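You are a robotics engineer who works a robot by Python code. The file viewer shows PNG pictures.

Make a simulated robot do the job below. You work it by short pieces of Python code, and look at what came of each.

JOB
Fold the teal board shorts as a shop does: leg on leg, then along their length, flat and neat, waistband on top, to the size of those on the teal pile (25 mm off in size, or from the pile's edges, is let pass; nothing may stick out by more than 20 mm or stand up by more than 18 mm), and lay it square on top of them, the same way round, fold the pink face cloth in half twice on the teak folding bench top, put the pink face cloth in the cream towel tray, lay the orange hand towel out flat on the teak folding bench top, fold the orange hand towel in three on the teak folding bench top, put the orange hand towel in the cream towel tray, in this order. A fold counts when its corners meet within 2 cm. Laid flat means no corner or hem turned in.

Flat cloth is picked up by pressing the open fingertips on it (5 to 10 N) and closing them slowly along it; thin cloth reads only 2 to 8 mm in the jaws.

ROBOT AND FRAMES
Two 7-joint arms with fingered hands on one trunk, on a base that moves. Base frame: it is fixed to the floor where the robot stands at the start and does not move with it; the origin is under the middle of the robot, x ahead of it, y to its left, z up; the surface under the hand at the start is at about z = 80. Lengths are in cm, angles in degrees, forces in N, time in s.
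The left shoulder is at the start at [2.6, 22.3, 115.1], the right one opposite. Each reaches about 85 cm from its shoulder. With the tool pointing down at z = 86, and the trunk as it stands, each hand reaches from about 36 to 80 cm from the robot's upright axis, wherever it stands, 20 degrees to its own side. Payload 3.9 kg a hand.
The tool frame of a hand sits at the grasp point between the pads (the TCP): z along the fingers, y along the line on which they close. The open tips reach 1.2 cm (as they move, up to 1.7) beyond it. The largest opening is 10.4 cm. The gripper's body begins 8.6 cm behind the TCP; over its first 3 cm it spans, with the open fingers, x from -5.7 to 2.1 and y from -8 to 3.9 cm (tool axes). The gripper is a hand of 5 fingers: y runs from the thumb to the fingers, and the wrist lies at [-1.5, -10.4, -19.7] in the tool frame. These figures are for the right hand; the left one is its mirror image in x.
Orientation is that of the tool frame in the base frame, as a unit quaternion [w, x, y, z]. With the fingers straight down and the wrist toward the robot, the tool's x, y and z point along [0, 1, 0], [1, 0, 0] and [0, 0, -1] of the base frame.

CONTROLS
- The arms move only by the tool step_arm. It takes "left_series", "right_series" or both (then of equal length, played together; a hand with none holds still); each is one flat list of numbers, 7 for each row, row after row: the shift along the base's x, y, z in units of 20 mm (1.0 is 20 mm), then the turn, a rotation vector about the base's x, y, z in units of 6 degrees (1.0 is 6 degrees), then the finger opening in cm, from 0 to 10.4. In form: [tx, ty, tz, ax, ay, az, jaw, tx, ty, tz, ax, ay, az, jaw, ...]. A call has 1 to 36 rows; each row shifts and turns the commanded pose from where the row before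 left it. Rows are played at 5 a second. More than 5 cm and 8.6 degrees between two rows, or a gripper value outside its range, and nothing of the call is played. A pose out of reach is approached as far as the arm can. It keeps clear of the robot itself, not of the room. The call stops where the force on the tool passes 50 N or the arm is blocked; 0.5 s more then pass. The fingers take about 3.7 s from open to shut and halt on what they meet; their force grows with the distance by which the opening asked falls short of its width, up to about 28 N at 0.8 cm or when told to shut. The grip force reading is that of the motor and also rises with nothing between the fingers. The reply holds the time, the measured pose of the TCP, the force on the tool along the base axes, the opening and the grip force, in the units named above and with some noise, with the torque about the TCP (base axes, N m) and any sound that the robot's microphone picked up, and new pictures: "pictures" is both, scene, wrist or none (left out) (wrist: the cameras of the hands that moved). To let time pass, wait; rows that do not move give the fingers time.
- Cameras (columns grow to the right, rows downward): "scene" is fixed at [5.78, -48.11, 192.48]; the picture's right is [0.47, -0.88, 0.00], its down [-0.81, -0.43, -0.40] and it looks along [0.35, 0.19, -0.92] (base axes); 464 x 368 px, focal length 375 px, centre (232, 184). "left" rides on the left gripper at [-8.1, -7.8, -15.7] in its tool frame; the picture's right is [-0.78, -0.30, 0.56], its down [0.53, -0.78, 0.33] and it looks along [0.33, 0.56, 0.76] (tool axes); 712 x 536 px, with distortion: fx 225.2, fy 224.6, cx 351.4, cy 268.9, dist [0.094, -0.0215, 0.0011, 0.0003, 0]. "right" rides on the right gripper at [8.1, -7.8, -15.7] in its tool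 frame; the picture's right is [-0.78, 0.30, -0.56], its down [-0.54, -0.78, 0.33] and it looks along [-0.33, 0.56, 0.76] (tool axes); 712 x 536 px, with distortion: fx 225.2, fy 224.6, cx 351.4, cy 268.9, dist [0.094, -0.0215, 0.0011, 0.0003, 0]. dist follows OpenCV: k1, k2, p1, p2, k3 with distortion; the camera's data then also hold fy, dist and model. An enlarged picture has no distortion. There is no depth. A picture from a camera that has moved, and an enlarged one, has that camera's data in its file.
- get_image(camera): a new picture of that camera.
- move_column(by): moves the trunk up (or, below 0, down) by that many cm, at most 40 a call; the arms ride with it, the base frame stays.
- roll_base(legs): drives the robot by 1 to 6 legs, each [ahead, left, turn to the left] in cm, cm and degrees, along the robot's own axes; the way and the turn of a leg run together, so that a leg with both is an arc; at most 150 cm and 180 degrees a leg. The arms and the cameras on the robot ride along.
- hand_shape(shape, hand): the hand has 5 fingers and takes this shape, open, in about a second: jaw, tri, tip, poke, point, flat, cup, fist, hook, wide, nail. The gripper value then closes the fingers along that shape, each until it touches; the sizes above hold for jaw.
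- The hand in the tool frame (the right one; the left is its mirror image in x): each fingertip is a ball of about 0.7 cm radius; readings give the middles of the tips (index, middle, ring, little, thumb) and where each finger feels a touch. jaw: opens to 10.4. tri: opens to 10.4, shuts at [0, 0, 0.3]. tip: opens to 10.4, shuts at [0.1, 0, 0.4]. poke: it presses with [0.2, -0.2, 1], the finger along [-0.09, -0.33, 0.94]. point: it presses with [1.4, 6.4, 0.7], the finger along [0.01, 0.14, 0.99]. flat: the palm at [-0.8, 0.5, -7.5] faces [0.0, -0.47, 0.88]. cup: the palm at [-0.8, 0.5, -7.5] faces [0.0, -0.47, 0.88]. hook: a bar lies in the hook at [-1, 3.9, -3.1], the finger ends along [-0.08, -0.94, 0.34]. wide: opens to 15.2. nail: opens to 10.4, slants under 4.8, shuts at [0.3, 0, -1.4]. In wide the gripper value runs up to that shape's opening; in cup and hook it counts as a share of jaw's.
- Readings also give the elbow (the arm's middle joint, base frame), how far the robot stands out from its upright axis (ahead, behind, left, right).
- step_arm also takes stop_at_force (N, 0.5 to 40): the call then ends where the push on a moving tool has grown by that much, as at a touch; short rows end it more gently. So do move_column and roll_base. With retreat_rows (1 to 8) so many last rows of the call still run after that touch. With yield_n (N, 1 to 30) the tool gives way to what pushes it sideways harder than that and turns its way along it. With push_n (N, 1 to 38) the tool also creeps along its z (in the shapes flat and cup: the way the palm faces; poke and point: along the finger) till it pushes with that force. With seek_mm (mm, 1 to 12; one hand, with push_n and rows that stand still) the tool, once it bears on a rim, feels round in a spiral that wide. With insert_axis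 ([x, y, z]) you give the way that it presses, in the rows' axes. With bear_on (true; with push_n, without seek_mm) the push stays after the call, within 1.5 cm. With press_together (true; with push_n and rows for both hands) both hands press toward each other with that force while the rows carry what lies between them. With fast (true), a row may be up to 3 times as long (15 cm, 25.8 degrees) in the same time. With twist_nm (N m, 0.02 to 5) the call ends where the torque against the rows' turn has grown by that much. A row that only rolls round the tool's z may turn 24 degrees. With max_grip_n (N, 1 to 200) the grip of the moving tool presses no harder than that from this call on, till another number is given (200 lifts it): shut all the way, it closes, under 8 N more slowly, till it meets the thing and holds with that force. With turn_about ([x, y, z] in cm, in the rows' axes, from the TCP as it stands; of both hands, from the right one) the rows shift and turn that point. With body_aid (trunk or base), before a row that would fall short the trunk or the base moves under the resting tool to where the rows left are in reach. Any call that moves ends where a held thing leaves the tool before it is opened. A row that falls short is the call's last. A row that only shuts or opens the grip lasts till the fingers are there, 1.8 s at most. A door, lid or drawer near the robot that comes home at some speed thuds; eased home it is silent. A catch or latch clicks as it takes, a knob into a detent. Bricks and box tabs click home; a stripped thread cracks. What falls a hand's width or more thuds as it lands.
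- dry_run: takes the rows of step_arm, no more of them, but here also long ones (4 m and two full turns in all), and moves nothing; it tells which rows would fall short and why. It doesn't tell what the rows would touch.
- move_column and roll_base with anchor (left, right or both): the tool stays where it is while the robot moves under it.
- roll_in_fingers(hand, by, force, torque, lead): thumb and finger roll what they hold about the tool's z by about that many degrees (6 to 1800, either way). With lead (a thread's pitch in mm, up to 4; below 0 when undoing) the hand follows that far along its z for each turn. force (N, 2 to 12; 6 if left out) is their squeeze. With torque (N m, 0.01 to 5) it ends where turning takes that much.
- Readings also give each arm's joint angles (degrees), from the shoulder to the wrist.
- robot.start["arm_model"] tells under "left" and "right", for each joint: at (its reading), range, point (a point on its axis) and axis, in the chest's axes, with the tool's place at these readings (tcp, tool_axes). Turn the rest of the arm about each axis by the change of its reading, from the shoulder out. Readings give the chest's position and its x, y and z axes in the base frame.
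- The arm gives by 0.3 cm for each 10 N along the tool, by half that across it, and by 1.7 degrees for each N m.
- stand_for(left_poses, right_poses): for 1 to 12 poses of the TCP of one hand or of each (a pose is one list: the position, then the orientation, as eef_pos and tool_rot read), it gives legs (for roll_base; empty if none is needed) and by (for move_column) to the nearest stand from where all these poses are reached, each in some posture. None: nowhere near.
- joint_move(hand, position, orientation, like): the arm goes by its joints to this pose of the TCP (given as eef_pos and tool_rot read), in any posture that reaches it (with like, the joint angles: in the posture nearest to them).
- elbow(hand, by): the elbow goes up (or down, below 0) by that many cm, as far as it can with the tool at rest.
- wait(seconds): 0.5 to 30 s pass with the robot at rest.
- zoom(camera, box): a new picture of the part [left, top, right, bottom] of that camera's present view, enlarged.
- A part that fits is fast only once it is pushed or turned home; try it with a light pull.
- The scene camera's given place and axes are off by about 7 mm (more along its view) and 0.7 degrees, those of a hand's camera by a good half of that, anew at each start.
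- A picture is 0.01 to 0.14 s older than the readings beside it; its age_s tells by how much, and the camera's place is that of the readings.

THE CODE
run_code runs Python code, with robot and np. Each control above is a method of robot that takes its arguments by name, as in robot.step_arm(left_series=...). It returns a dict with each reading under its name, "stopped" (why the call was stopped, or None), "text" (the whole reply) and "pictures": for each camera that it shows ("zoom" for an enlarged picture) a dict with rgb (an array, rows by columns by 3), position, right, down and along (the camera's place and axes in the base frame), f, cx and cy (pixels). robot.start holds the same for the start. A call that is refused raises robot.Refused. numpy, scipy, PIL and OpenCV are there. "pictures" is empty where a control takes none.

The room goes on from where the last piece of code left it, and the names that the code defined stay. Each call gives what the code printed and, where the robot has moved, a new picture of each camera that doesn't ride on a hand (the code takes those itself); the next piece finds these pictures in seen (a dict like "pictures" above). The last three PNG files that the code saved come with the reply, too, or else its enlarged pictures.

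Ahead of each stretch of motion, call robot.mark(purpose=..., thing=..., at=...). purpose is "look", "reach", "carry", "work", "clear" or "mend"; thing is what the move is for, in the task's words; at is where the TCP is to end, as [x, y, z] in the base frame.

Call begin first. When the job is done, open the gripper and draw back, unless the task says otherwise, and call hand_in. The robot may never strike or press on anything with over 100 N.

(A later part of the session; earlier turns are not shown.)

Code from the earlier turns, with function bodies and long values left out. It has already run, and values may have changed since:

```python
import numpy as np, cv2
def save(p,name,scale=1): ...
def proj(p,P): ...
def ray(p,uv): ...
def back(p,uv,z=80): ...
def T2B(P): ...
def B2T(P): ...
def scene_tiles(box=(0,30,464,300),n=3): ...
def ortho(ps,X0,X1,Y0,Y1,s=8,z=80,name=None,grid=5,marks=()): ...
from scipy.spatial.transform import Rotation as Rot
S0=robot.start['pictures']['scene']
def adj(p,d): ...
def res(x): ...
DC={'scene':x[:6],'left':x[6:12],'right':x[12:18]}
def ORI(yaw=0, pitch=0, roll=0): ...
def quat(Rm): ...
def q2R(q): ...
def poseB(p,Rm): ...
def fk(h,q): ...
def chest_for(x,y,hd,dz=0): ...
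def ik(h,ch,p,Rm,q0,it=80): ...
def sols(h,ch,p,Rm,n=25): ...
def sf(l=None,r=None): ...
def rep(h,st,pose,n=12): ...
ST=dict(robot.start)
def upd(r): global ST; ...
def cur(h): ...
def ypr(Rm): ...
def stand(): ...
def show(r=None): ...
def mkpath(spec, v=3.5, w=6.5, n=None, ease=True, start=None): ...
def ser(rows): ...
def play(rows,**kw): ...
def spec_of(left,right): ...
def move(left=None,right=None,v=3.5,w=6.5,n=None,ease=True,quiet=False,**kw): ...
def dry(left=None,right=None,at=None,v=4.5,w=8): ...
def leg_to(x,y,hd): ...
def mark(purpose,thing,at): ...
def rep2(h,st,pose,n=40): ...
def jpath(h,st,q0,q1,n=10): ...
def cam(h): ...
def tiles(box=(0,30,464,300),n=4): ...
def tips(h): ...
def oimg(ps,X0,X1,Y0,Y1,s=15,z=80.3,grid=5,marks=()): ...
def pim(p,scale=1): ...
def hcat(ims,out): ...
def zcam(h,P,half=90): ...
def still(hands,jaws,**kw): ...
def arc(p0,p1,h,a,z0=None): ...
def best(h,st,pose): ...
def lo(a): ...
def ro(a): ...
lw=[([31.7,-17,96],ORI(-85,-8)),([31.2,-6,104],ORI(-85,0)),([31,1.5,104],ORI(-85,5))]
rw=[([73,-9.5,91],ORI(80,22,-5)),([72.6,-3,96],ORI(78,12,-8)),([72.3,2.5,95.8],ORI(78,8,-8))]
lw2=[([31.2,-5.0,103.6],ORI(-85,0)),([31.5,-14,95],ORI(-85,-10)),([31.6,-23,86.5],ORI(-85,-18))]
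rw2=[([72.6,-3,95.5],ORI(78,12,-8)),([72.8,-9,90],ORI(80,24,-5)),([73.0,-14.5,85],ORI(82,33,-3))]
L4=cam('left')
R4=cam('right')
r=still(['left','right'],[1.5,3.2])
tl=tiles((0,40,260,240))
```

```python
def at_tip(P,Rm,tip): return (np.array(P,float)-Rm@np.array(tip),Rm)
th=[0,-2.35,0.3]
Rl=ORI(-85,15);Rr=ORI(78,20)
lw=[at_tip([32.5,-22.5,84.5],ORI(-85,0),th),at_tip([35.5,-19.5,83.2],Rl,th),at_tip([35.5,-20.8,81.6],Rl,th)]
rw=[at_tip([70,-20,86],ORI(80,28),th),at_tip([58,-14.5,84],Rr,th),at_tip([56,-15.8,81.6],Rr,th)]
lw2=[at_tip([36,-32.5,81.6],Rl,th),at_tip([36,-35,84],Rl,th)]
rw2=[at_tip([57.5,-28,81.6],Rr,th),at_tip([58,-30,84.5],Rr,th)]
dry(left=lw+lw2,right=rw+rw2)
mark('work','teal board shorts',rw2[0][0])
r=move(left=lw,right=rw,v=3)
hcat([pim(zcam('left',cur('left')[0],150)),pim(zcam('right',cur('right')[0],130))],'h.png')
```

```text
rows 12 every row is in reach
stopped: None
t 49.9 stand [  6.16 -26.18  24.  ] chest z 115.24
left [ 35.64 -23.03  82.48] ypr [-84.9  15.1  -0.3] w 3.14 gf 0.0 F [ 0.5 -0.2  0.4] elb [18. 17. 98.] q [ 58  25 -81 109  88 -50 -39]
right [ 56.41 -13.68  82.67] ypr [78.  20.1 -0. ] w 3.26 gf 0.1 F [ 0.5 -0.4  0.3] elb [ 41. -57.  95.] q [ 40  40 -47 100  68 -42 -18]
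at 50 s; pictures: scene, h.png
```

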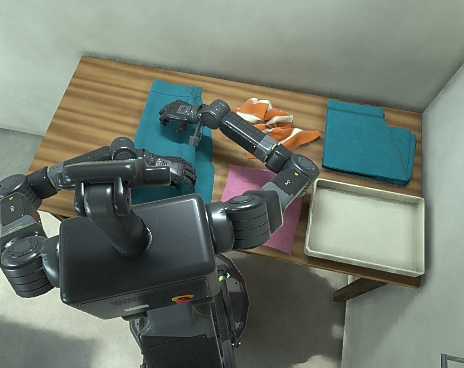

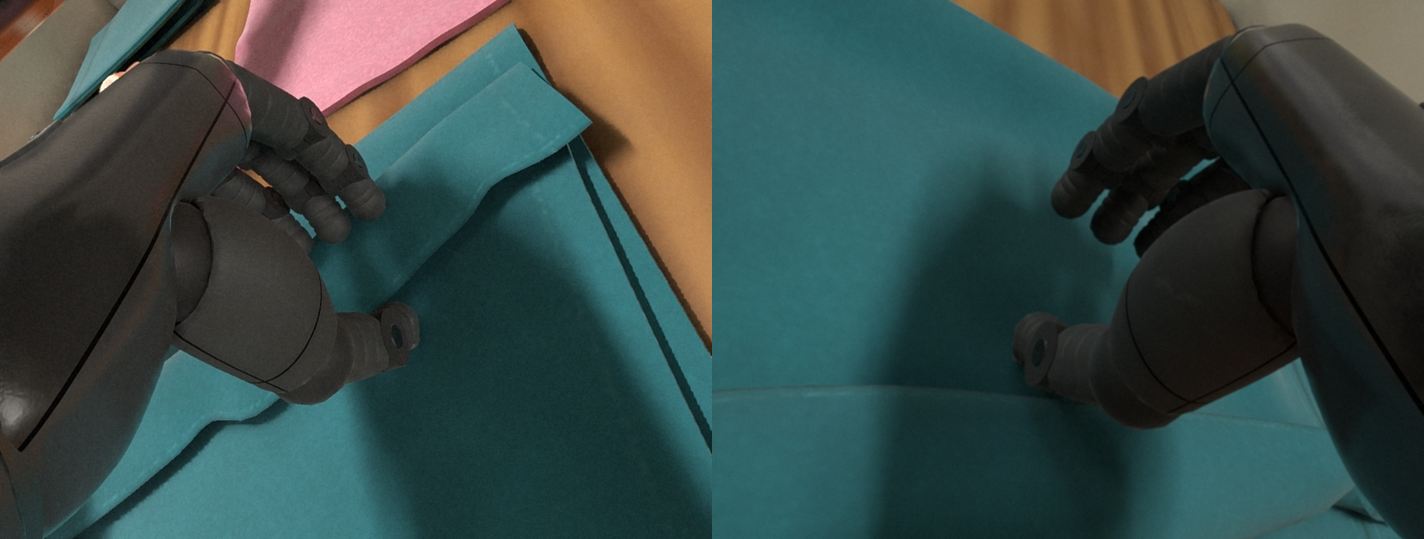

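```python
r=move(left=lw2,right=rw2,v=1.6)
tl=tiles((0,40,260,240))
hcat([oimg(tl,15,85,-40,15,s=12,z=80.6),oimg(cam('left'),15,60,-45,10,s=14,z=80.6,marks=tips('left'))],'o.png')
hcat([pim(cam('left')),pim(cam('right'))],'h.png')
```

```text
stopped: None
t 53.1 stand [  6.16 -26.18  24.  ] chest z 115.31
left [ 36.18 -37.15  84.88] ypr [-85.1  14.9  -0. ] w 3.14 gf 0.0 F [ 0.2  0.  -0.3] elb [25.  6. 98.] q [ 60   3 -85 102  73 -49 -18]
right [ 58.44 -28.    85.58] ypr [78.  20.1 -0. ] w 3.26 gf 0.1 F [-0.  -0.4  0. ] elb [ 37. -68. 101.] q [ 31  62 -37 105  96 -40 -39]
at 53 s; pictures: scene, o.png, h.png
```

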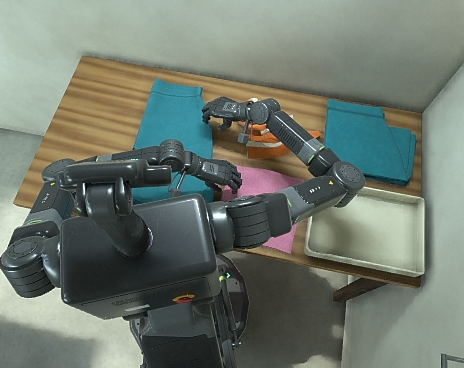

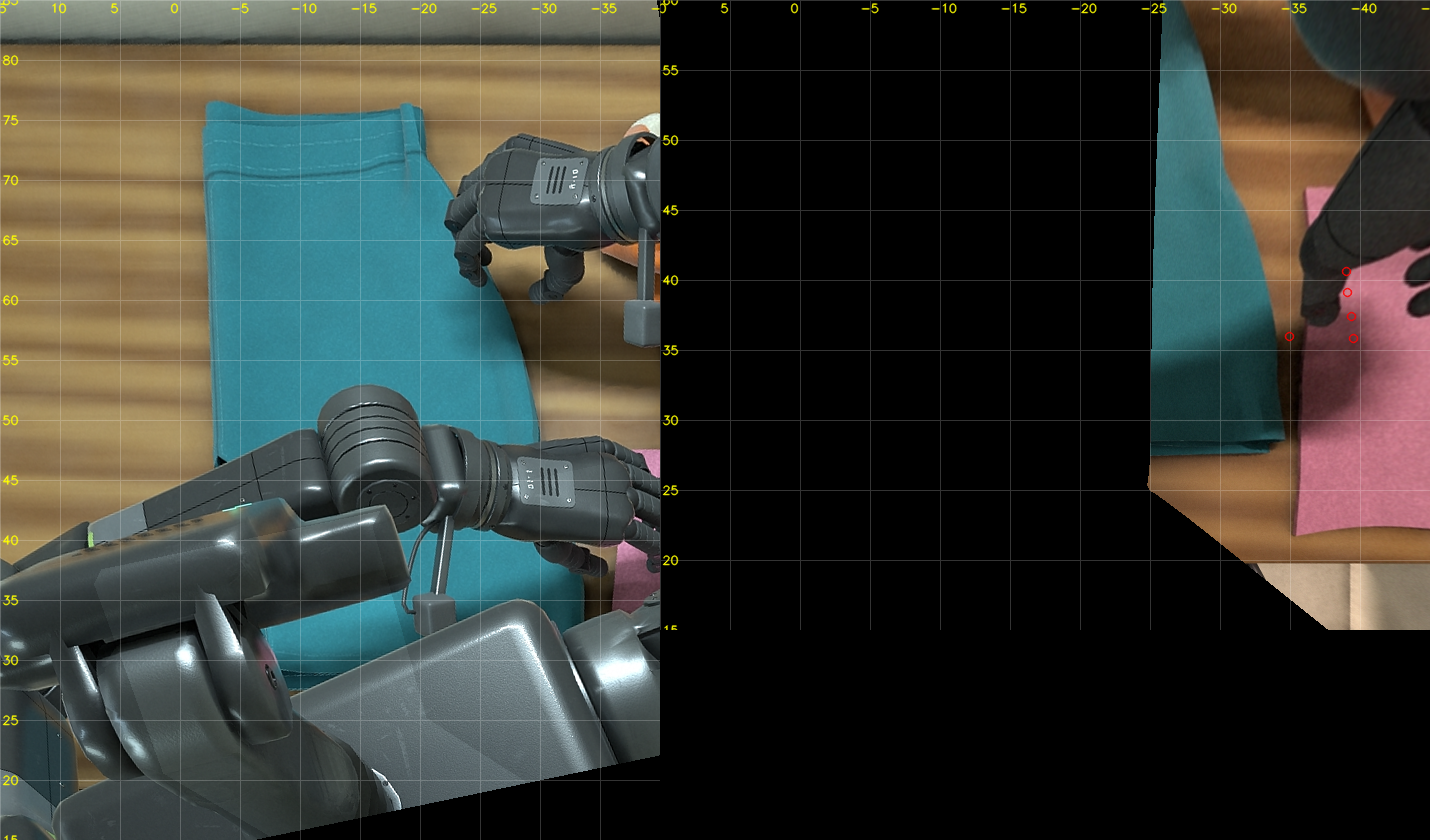

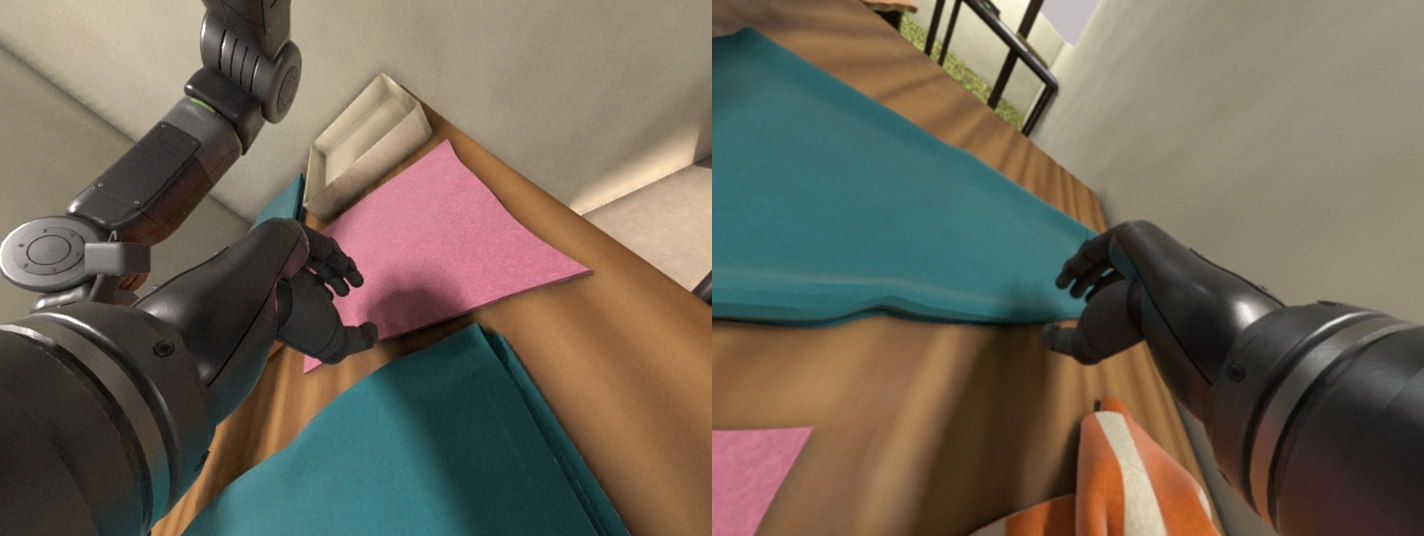

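```python
b=robot.zoom(camera='scene',box=[145,65,222,126])['pictures']['zoom']
c=robot.zoom(camera='scene',box=[180,78,218,108])['pictures']['zoom']
hcat([pim(b,1.5),pim(c,1.5)],'z.png')
tp=tiles((310,85,430,200),n=6)
hcat([oimg(tp,45,85,-102,-60,s=22,z=82.2)],'o.png')
hcat([pim(zcam('right',[47,-29,80.5],170),1.6)],'h.png')
```

```text
at 53 s; pictures: z.png, o.png, h.png
```

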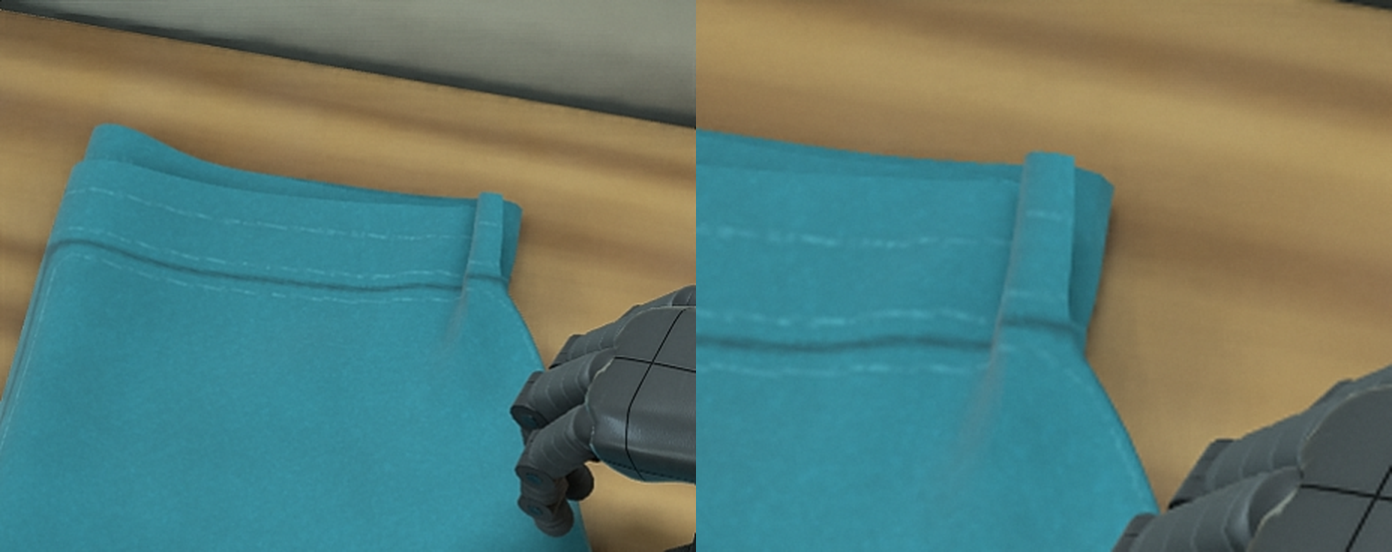

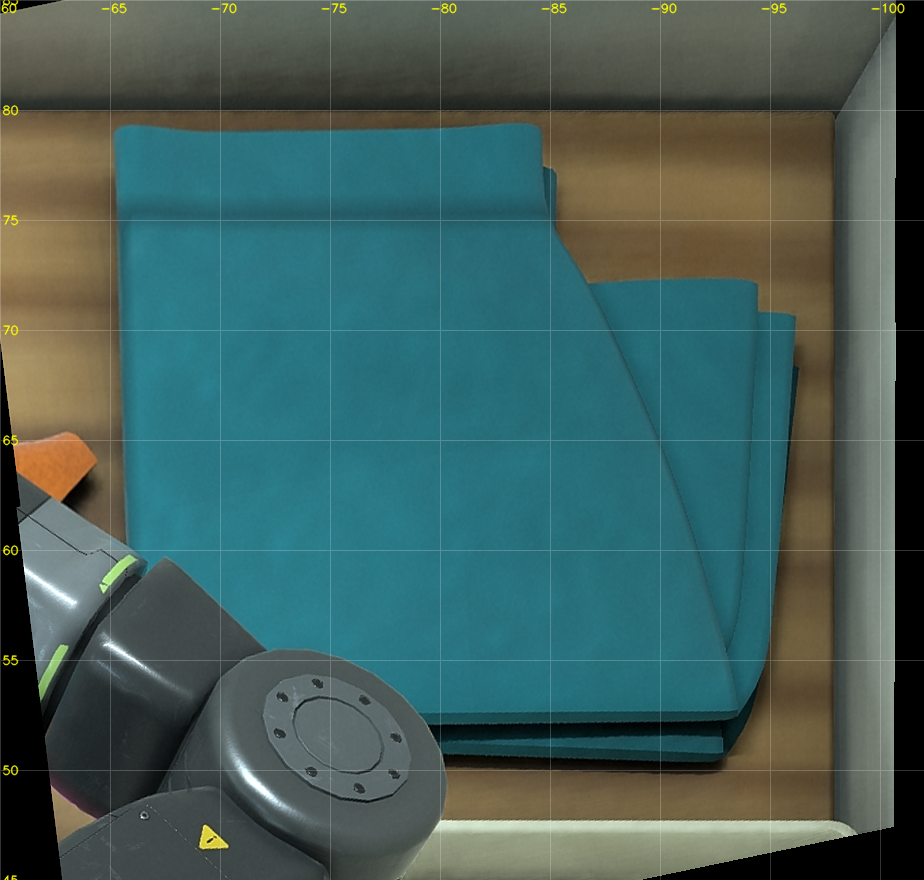

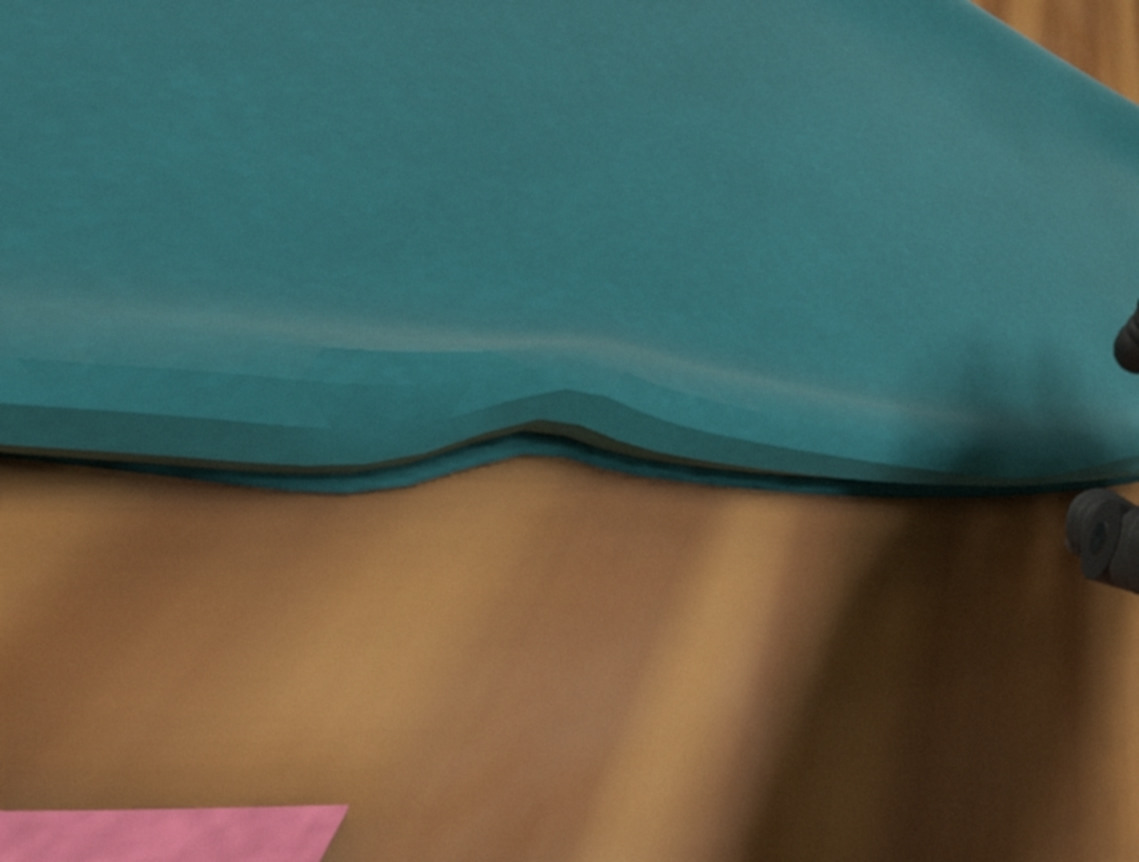

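```python
def tri(obs):
    A=np.zeros((3,3));b=np.zeros(3)
    for p,uv in obs:
        d=ray(p,uv)[0];d/=np.linalg.norm(d);M=np.eye(3)-np.outer(d,d);A+=M;b+=M@np.asarray(p['position'])
    P=np.linalg.solve(A,b); return B2T(P),[float(np.linalg.norm(proj(p,P)-uv).round(1)) for p,uv in obs]
L5=cam('left'); S0a=adj(S0,DC['scene'])
print('tray near-left rim',tri([(L5,(381,74)),(S0a,(307,250))]),'far-left',tri([(L5,(306,192)),(S0a,(316,180))]))
def pl(X,z,p): return ([X,-68,z],ORI(0,p)),([X,-89,z],ORI(0,p))
P3=[pl(78,113,35),pl(66,96,33),pl(54,85,30)]
for st in [(8,-44,-15,0),(8,-48,-15,0),(8,-48,-5,0),(8,-52,-10,0),(8,-55,0,0),(8,-48,-15,8),(8,-48,-25,0),(8,-52,-10,8)]:
    print(st)
    for h,i in(('left',0),('right',1)):
        print('  ',h,[(lambda b:(round(b[0]),None if b[2] is None else b[2].round().astype(int).tolist()))(best(h,st,p[i])) for p in P3])
```

```text
tray near-left rim (array([ 22.96, -63.73,  90.47]), [14.7, 5.9]) far-left (array([ 43.71, -64.2 ,  86.67]), [5.3, 3.0])
(8, -44, -15, 0)
   left [(11, [45, -40, 120]), (18, [46, -36, 108]), (13, [40, -37, 96])]
   right [(48, [29, -88, 114]), (58, [17, -93, 101]), (42, [5, -89, 92])]
(8, -48, -15, 0)
   left [(21, [47, -38, 120]), (20, [43, -38, 98]), (16, [36, -37, 90])]
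   right [(55, [28, -93, 120]), (52, [18, -96, 100]), (36, [5, -92, 91])]
(8, -48, -5, 0)
   left [(3, [41, -41, 120]), (13, [43, -36, 108]), (12, [37, -36, 96])]
   right [(69, [30, -95, 112]), (43, [19, -94, 94]), (30, [5, -95, 93])]
(8, -52, -10, 0)
   left [(22, [46, -39, 120]), (22, [46, -36, 107]), (18, [34, -37, 89])]
   right [(60, [31, -97, 112]), (43, [19, -101, 100]), (29, [6, -96, 90])]
(8, -55, 0, 0)
   left [(12, [42, -41, 120]), (20, [43, -36, 107]), (18, [30, -38, 89])]
   right [(60, [33, -102, 111]), (32, [21, -100, 94]), (20, [7, -100, 92])]
(8, -48, -15, 8)
   left [(22, [48, -38, 123]), (24, [45, -36, 110]), (19, [38, -36, 100])]
   right [(57, [28, -94, 123]), (58, [17, -94, 104]), (47, [5, -89, 97])]
(8, -48, -25, 0)
   left [(32, [52, -37, 120]), (22, [41, -40, 93]), (18, [31, -39, 85])]
   right [(34, [28, -88, 119]), (61, [17, -97, 108]), (45, [6, -89, 89])]
(8, -52, -10, 8)
   left [(22, [47, -38, 122]), (25, [44, -36, 109]), (21, [37, -36, 99])]
   right [(62, [29, -98, 117]), (49, [18, -93, 98]), (39, [5, -92, 96])]
at 53 s; pictures: none, as the robot has not moved
```

```python
gl=([47.6,-6.2,84],ORI(-6),6.5); gr=([48.3,-27,84],ORI(2),6.5)
lw=[([40,-22,89],ORI(-55,8),5),gl]; rw=[([55,-31,89],ORI(45,10),5),gr]
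dn=lambda g,z,R=None:([g[0][0],g[0][1],z],g[1] if R is None else R)
dry(left=lw+[dn(gl,81.4),dn(gl,108,ORI(-6,30))],right=rw+[dn(gr,81.4),dn(gr,108,ORI(2,30))])
for st in [(6,-26,24,0),(6,-22,10,0),(6,-18,0,0)]:
    print(st,best('left',st,dn(gl,81.4)),best('right',st,dn(gr,81.4)),best('left',st,dn(gl,108,ORI(-6,30))),best('right',st,dn(gr,108,ORI(2,30))),sep='\n  ')
def pl(X,z,p): return ([X,-68.2,z],ORI(-8,p)),([X,-89,z],ORI(0,p))
P3=[pl(78,111,35),pl(66,96,33),pl(54,85,30)]
for st in [(12,-39,-19,7),(12,-41,-19,7),(12,-41,-25,7)]:
    print(st)
    for h,i in(('left',0),('right',1)):
        print('  ',h,[(lambda b:(round(b[0]),None if b[2] is None else b[2].round().astype(int).tolist()))(best(h,st,p[i])) for p in P3])
```

```text
rows 21 right hand would fall short: row 19, 20, 21 (row 19: joint 4, 6 at its end (1 is at the shoulder); short by 0.8 cm and 1.0 degrees; the last pose is in reach with the trunk moved by -10.0 cm; with body_aid the robot looks for a place from which the rows are in reach)
(6, -26, 24, 0)
  (np.float64(35.80992857933751), array([ 51.43,  25.91, -65.9 , 108.19,  31.32, -74.42,  40.65]), array([15.57, 16.66, 95.43]))
  (np.float64(12.014614547340557), array([  75.23,   47.72, -102.46,  131.99,   28.87,  -93.34,  112.29]), array([ 47.37, -56.95, 107.49]))
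  (np.float64(12.830448390328371), array([ 98.86,  40.32, -85.36, 131.17,  35.98, -65.31,  74.46]), array([ 15.47,  24.33, 117.72]))
  (-1, None, None)
(6, -22, 10, 0)
  (np.float64(24.87026993483174), array([  81.37,   38.88, -104.21,  119.13,   33.15,  -65.66,   80.59]), array([ 27.4 ,  23.9 , 109.01]))
  (np.float64(17.83127527881021), array([  77.53,   40.21, -102.73,  126.17,   29.71,  -85.81,  102.56]), array([ 41.02, -58.31, 107.62]))
  (-1, None, None)
  (-1, None, None)
(6, -18, 0, 0)
  (np.float64(18.76042069733569), array([ 49.  ,  42.  , -69.33, 125.24,  23.28, -84.53,  67.75]), array([27.82, 24.94, 97.63]))
  (np.float64(21.85860132717231), array([  79.13,   36.87, -103.11,  122.14,   30.77,  -78.67,   94.68]), array([ 35.44, -58.27, 108.04]))
  (-1, None, None)
  (-1, None, None)
(12, -39, -19, 7)
   left [(17, [51, -35, 121]), (17, [48, -34, 110]), (11, [41, -34, 100])]
   right [(49, [28, -87, 121]), (65, [17, -91, 113]), (55, [6, -89, 105])]
(12, -41, -19, 7)
   left [(21, [52, -34, 121]), (20, [49, -34, 109]), (15, [42, -34, 99])]
   right [(54, [28, -88, 118]), (62, [17, -93, 112]), (51, [6, -90, 104])]
(12, -41, -25, 7)
   left [(30, [55, -34, 121]), (23, [50, -34, 105]), (17, [37, -34, 95])]
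   right [(43, [28, -85, 118]), (67, [17, -91, 111]), (56, [5, -89, 103])]
at 53 s; pictures: scene
```

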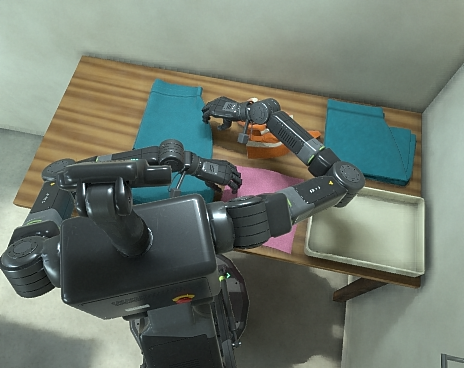

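```python
def pair(c,rot,pitch,half=10.4,dl=-8,dr=0,jaw=None,roll=0):
    a=np.radians(rot); d=np.array([-np.sin(a),np.cos(a),0])*half; c=np.array(c,float)
    return (c+d,ORI(rot+dl,pitch,roll),jaw),(c-d,ORI(rot+dr,pitch,roll),jaw)
def unzip(ps): return dict(left=[p[0] for p in ps],right=[p[1] for p in ps])
ps=[pair([48,-16.6,81.4],2,0),pair([52,-15,90],4,8),pair([58,-12,100],14,20),pair([63,-10,107],30,30)]
u=unzip(ps); dry(left=lw+u['left'],right=rw+u['right'])
mark('reach','teal board shorts',[48,-16.6,81.4])
r=move(left=lw,right=rw,w=7.5)
L5=cam('left');R5=cam('right');tl=tiles((100,40,260,240))
hcat([oimg(tl,20,80,-38,5,s=11,z=80.5),oimg(L5,20,80,-38,5,s=11,z=80.5,marks=tips('left')),oimg(R5,20,80,-38,5,s=11,z=80.5,marks=tips('right'))],'o.png')
```

```text
rows 21 every row is in reach
stopped: None
t 56.1 stand [  6.16 -26.18  24.  ] chest z 115.33
left [47.6  -6.15 84.  ] ypr [-5.8 -0.  -0.2] w 6.46 gf 0.0 F [ 0.2 -0.1  0.1] elb [17. 18. 99.] q [ 59  28 -71 110  37 -74  45]
right [ 48.3  -26.94  84.09] ypr [ 2.5 -0.1 -0.2] w 6.4 gf 0.1 F [-0.  -0.1  0. ] elb [ 38. -57.  92.] q [  32   37  -49  133   12 -111   75]
at 56 s; pictures: scene, o.png
```

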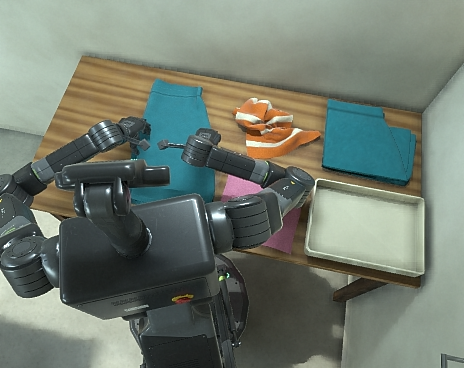

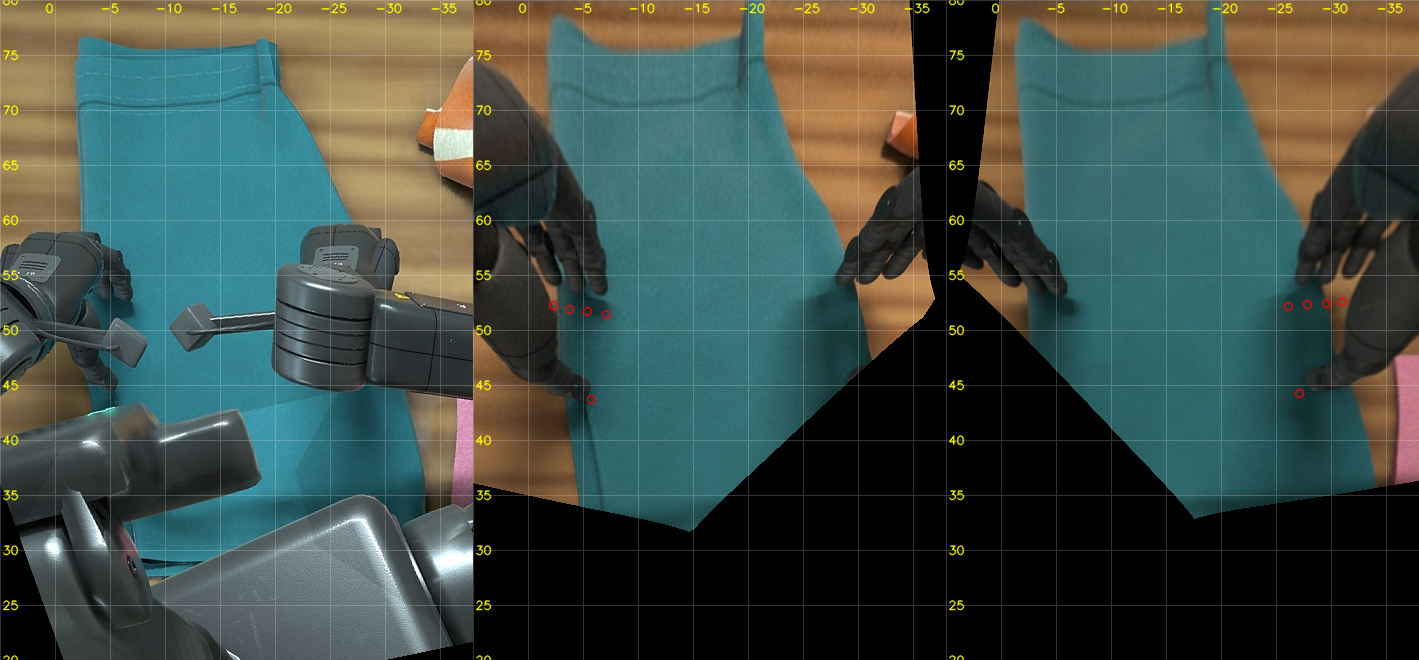

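```python
a=zcam('left',[74,-19,81.5],45);b=zcam('right',[74,-19,81.5],45)
hcat([pim(a),pim(b)],'h.png')
a2=zcam('left',[74,-3,81.5],45);b2=zcam('right',[74,-3,81.5],45)
hcat([pim(a2),pim(b2)],'h2.png')
```

```text
at 56 s; pictures: h.png, h2.png
```

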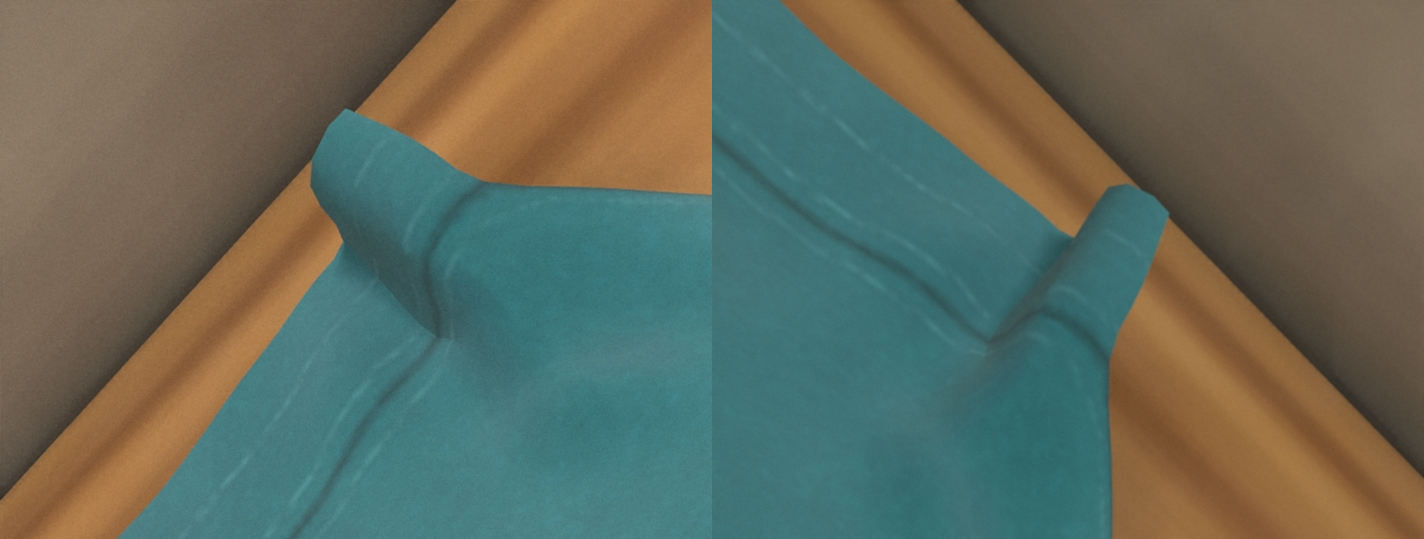

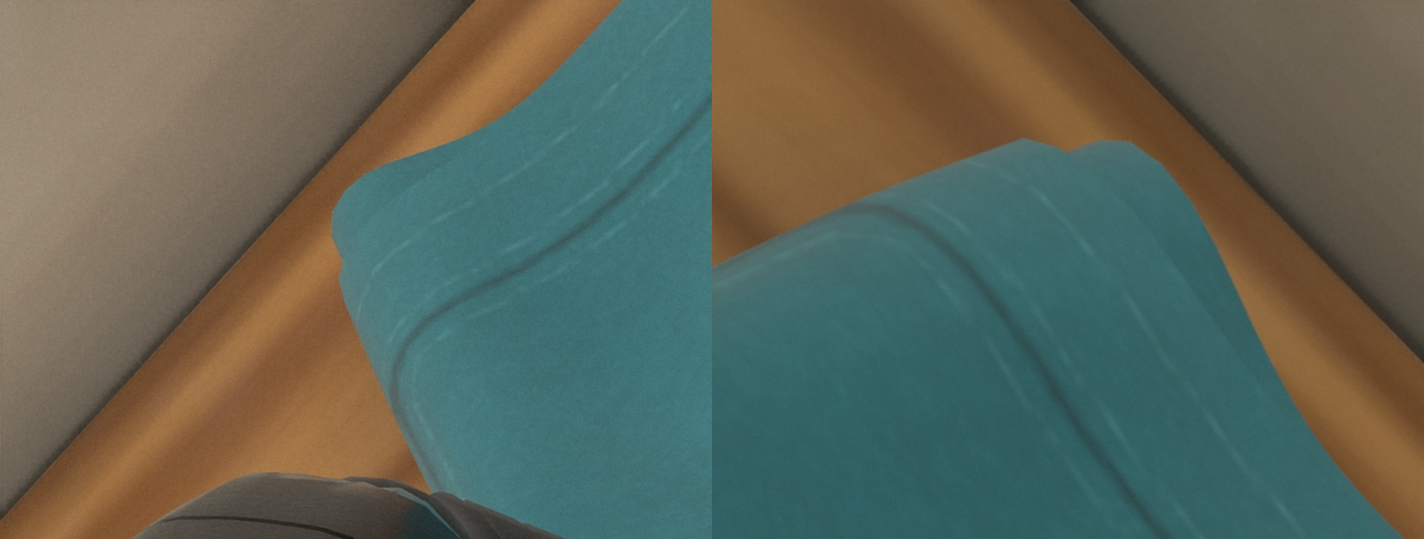

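```python
print(tri([(a,(345,110)),(b,(440,195))]), tri([(a2,(375,168)),(b2,(425,142))]))
r=upd(robot.elbow(hand='right',by=10)); show(r)
r=move(left=[([47.4,-6.7,82.4],ORI(-6))],right=[([48.1,-27.2,82.4],ORI(2))],n=3,quiet=True)
r=still(['left','right'],[6.5]*4,push_n=8); show(r)
r=still(['left','right'],list(np.linspace(6.1,0,14))+[0],push_n=8); show(r)
hcat([pim(zcam('left',cur('left')[0],130)),pim(zcam('right',cur('right')[0],130))],'h.png')
tl=tiles((100,40,260,240))
hcat([oimg(tl,20,80,-38,5,s=11,z=80.5),pim(cam('left'))],'o.png')
```

```text
(array([ 70.92, -19.37,  84.99]), [3.5, 3.3]) (array([69.2 , -5.9 , 85.03]), [4.2, 6.4])
stopped: None
t 57.4 stand [  6.16 -26.18  24.  ] chest z 115.18
left [47.6  -6.18 83.96] ypr [-5.8 -0.  -0.2] w 6.46 gf 0.0 F [ 0.3  0.1 -0.1] elb [17. 18. 99.] q [ 60  28 -71 110  37 -74  45]
right [ 48.28 -26.92  84.03] ypr [ 2.3 -0.1 -0.1] w 6.4 gf 0.0 F [-0.2  0.1 -0.1] elb [ 45. -58. 102.] q [  60   48  -80  134   28 -102   99]
stopped: None
t 59.6 stand [  6.16 -26.18  24.  ] chest z 115.19
left [47.38 -6.7  81.41] ypr [-5.8  0.4  0. ] w 6.46 gf 0.0 F [-0.   1.4  5.1] elb [16. 18. 98.] q [ 57  28 -72 108  33 -71  46]
right [ 48.11 -27.25  81.48] ypr [ 1.7  0.2 -0. ] w 6.4 gf 0.0 F [ 0.3 -0.3  8. ] elb [ 44. -59. 101.] q [  57   48  -81  132   23 -100  100]
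stopped: None
t 66.6 stand [  6.16 -26.18  24.  ] chest z 115.18
left [47.49 -6.77 81.35] ypr [-6.1  0.6  0.2] w 0.96 gf 28.1 F [ 1.  -0.7  9. ] elb [16. 18. 98.] q [ 57  28 -72 108  33 -71  46]
right [ 48.17 -27.17  81.47] ypr [1.9 0.3 0.1] w 1.22 gf 28.1 F [1.5 0.6 8.1] elb [ 44. -59. 101.] q [  57   48  -81  132   23 -100  100]
at 67 s; pictures: scene, h.png, o.png
```

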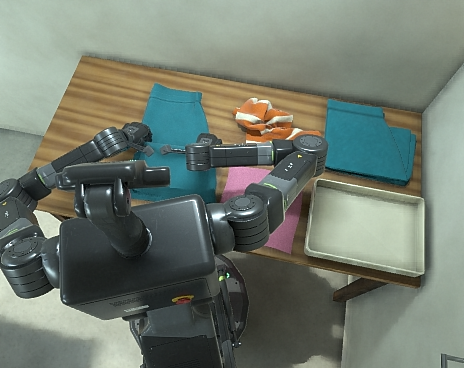

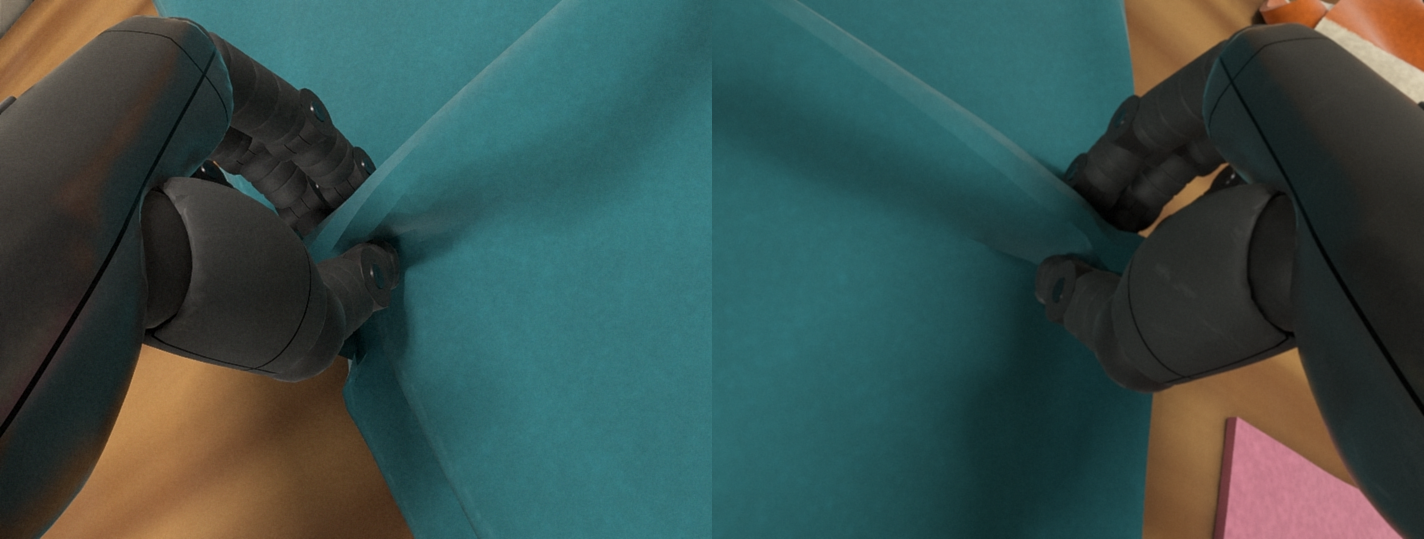

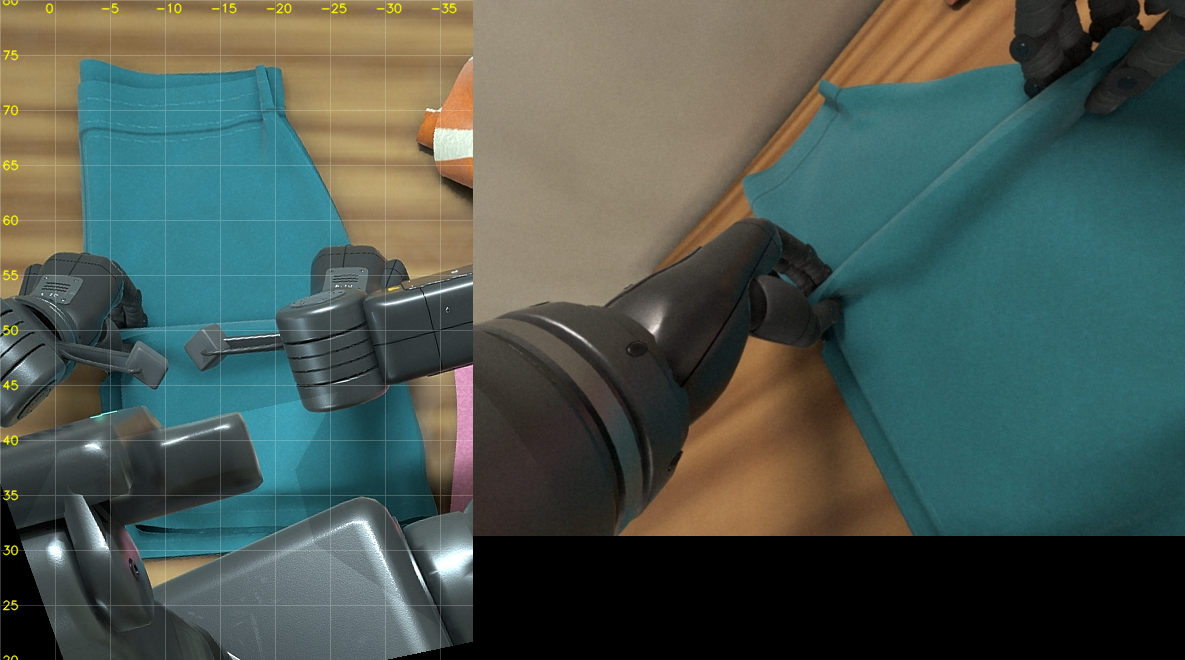

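```python
H=10.22
mark('carry','teal board shorts',[54,-79,85])
r=upd(robot.move_column(by=7)); show(r)
ps=[pair([52,-16.5,97],4,10,H)]
r=move(**unzip(ps),v=2.5)
hcat([pim(cam('left')),pim(cam('right'))],'h.png')
save(robot.zoom(camera='scene',box=[100,50,300,230])['pictures']['zoom'],'z.png',2)
```

```text
stopped: None
t 68.0 stand [  6.16 -26.18  24.  ] chest z 122.36
left [47.4  -6.73 87.71] ypr [-6.2  0.2  0.1] w 0.64 gf 27.7 F [ 0.3 -1.3 -0.8] elb [13. 12. 99.] q [ 40  21 -55 105  27 -77  30]
right [ 48.09 -27.2   87.99] ypr [ 2.  -0.1  0.2] w 0.8 gf 28.0 F [-0.   1.4 -0.8] elb [ 35. -58.  98.] q [  25   37  -48  129    8 -104   74]
stopped: None
t 69.8 stand [  6.16 -26.18  24.  ] chest z 122.36
left [51.28 -6.33 97.05] ypr [-3.9  9.6  0.1] w 0.64 gf 27.9 F [ 0.3 -1.3 -1.2] elb [ 16.  13. 101.] q [ 47  18 -50 108  26 -80  32]
right [ 52.77 -26.72  97.03] ypr [ 3.9 10.  -0.2] w 0.7 gf 27.7 F [ 0.4  1.5 -1.2] elb [ 39. -56. 101.] q [  36   36  -44  132    8 -109   67]
at 71 s; pictures: scene, h.png, z.png
```

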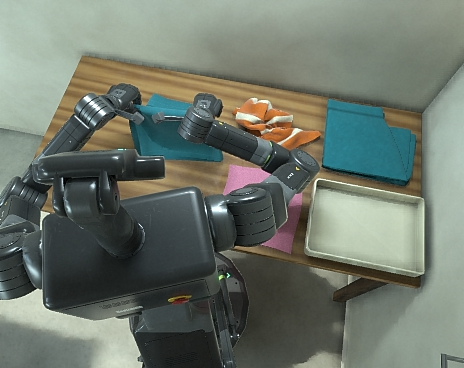

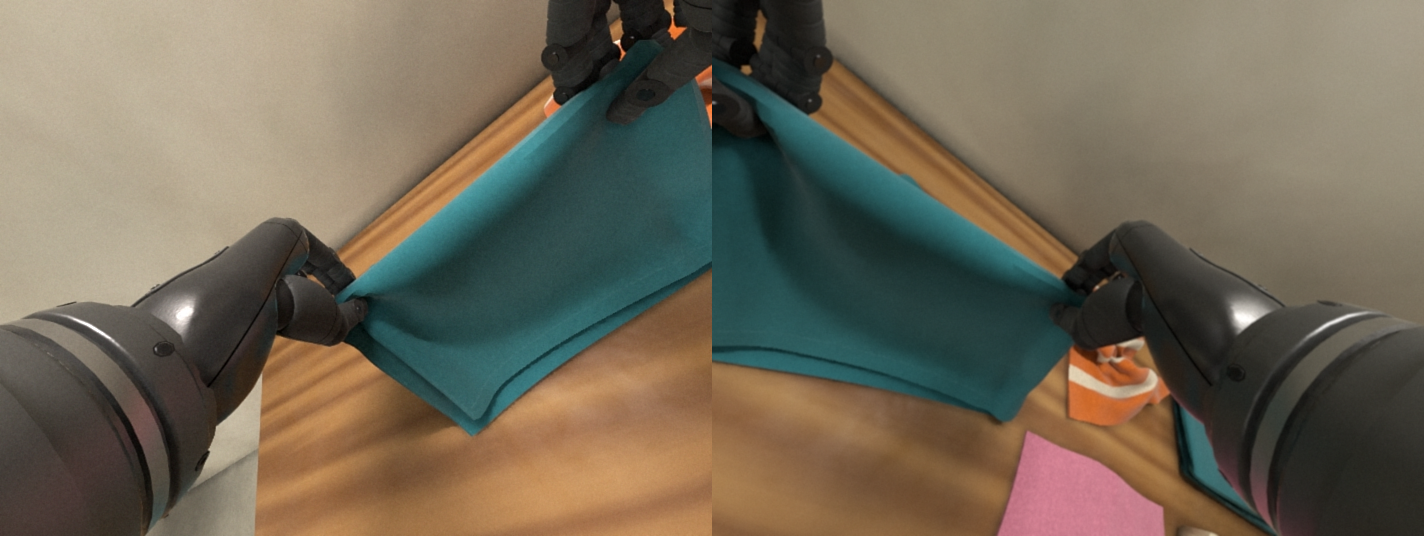

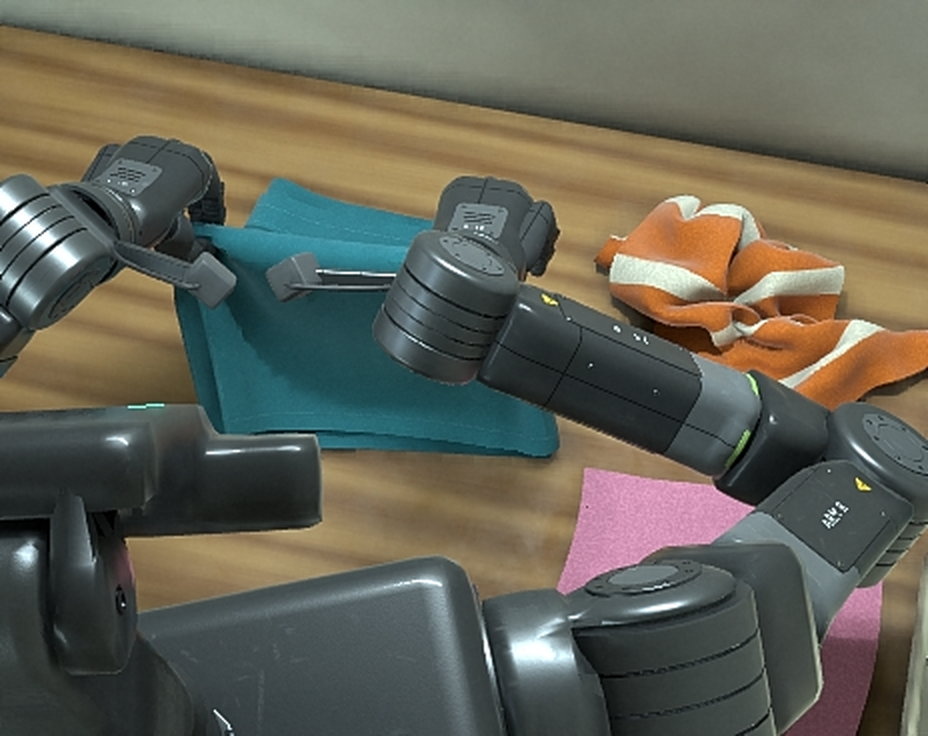

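```python
ps=[pair([57,-14,107],12,20,H),pair([64,-9,115],32,30,H)]
dry(**unzip(ps))
r=move(**unzip(ps),v=2.6,w=5)
def carry_pred(P,B):
    c=stand(); Rz=Rot.from_euler('z',B[2]-c[2],degrees=True).as_matrix(); return Rz@(np.array(P)-[c[0],c[1],0])+[B[0],B[1],0]
B=(12,-40,-22)
for h in('left','right'): print(h,carry_pred(cur(h)[0],B),carry_pred(B2T(ST[h+'_elbow']),B))
def pp(X,z,p,Yc=-78.6): return pair([X,Yc,z],0,p,H)
dry(**unzip([pp(77.5,112,35),pp(66,97,33),pp(54,85,30)]),at=B)
hcat([pim(cam('left')),pim(cam('right'))],'h.png')
```

```text
rows 6 every row is in reach
stopped: None
t 73.5 stand [  6.16 -26.18  24.  ] chest z 122.37
left [ 58.68  -0.34 115.  ] ypr [23.9 30.1  0. ] w 0.64 gf 27.7 F [ 0.7 -0.4 -1.5] elb [ 23.  10. 108.] q [ 62   9 -46 102   2 -92  47]
right [ 69.48 -17.7  115.08] ypr [32. 30. -0.] w 0.51 gf 27.6 F [-0.3  0.7 -1. ] elb [ 46. -52. 110.] q [ 60  35 -37 105  28 -72  35]
left [ 67.08 -59.83 115.  ] [ 50.11 -27.24 108.2 ]
right [ 62.08 -79.66 115.08] [ 20.75 -86.54 109.5 ]
rows 19 every row is in reach
at 74 s; pictures: scene, h.png
```

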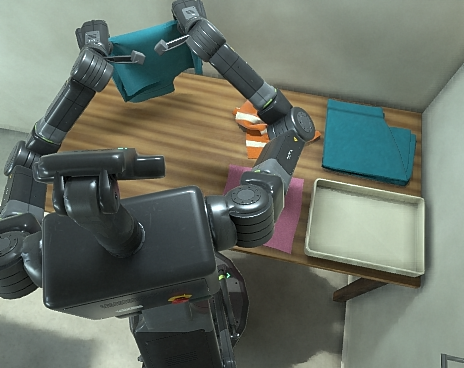

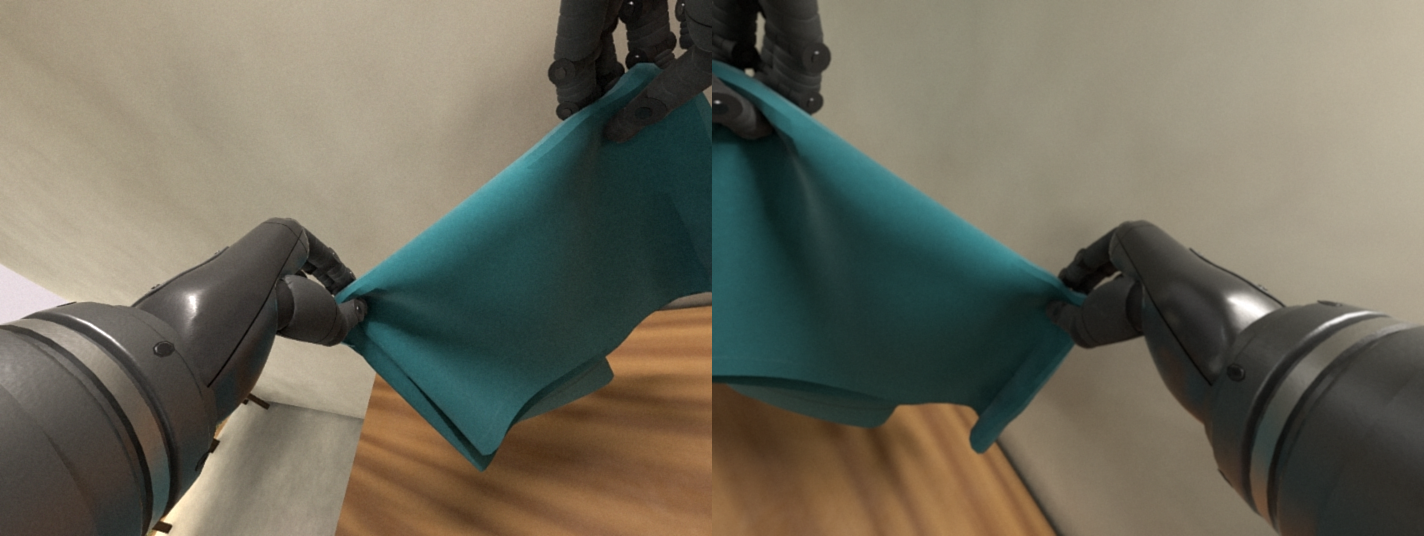

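```python
r=upd(robot.roll_base(legs=[leg_to(*B)])); show(r)
if not r['stopped']:
    r=move(**unzip([pp(75,112.5,35)]),v=2.5,w=4)
L6=cam('left');R6=cam('right')
hcat([pim(L6),pim(R6)],'h.png')
save(robot.zoom(camera='scene',box=[280,20,464,200])['pictures']['zoom'],'z.png',2)
```

```text
stopped: None
t 79.9 stand [ 11.49 -40.4  -22.7 ] chest z 122.37
left [ 66.76 -60.4  114.98] ypr [-22.6  30.1  -0. ] w 0.64 gf 27.9 F [ 0.3 -0.6 -1.5] elb [ 50. -28. 108.] q [ 62   9 -46 103   2 -92  47]
right [ 61.56 -80.15 115.07] ypr [-14.4  30.1  -0.2] w 0.51 gf 28.1 F [ 0.3  0.7 -0.9] elb [ 20. -87. 109.] q [ 59  35 -37 105  28 -72  35]
stopped: None
t 82.1 stand [ 11.49 -40.4  -22.7 ] chest z 122.37
left [ 74.93 -68.57 112.45] ypr [-8.2 35.2  0.2] w 0.64 gf 28.0 F [ 0.1 -2.3 -1.4] elb [ 49. -36. 114.] q [ 74  -4 -60  64  -8 -81  66]
right [ 75.01 -88.85 112.49] ypr [ 0.4 35.1 -0.1] w 0.58 gf 27.9 F [ 0.1  2.  -0.6] elb [ 27. -84. 114.] q [ 71  24 -38  53  63 -39 -16]
at 83 s; pictures: scene, h.png, z.png
```

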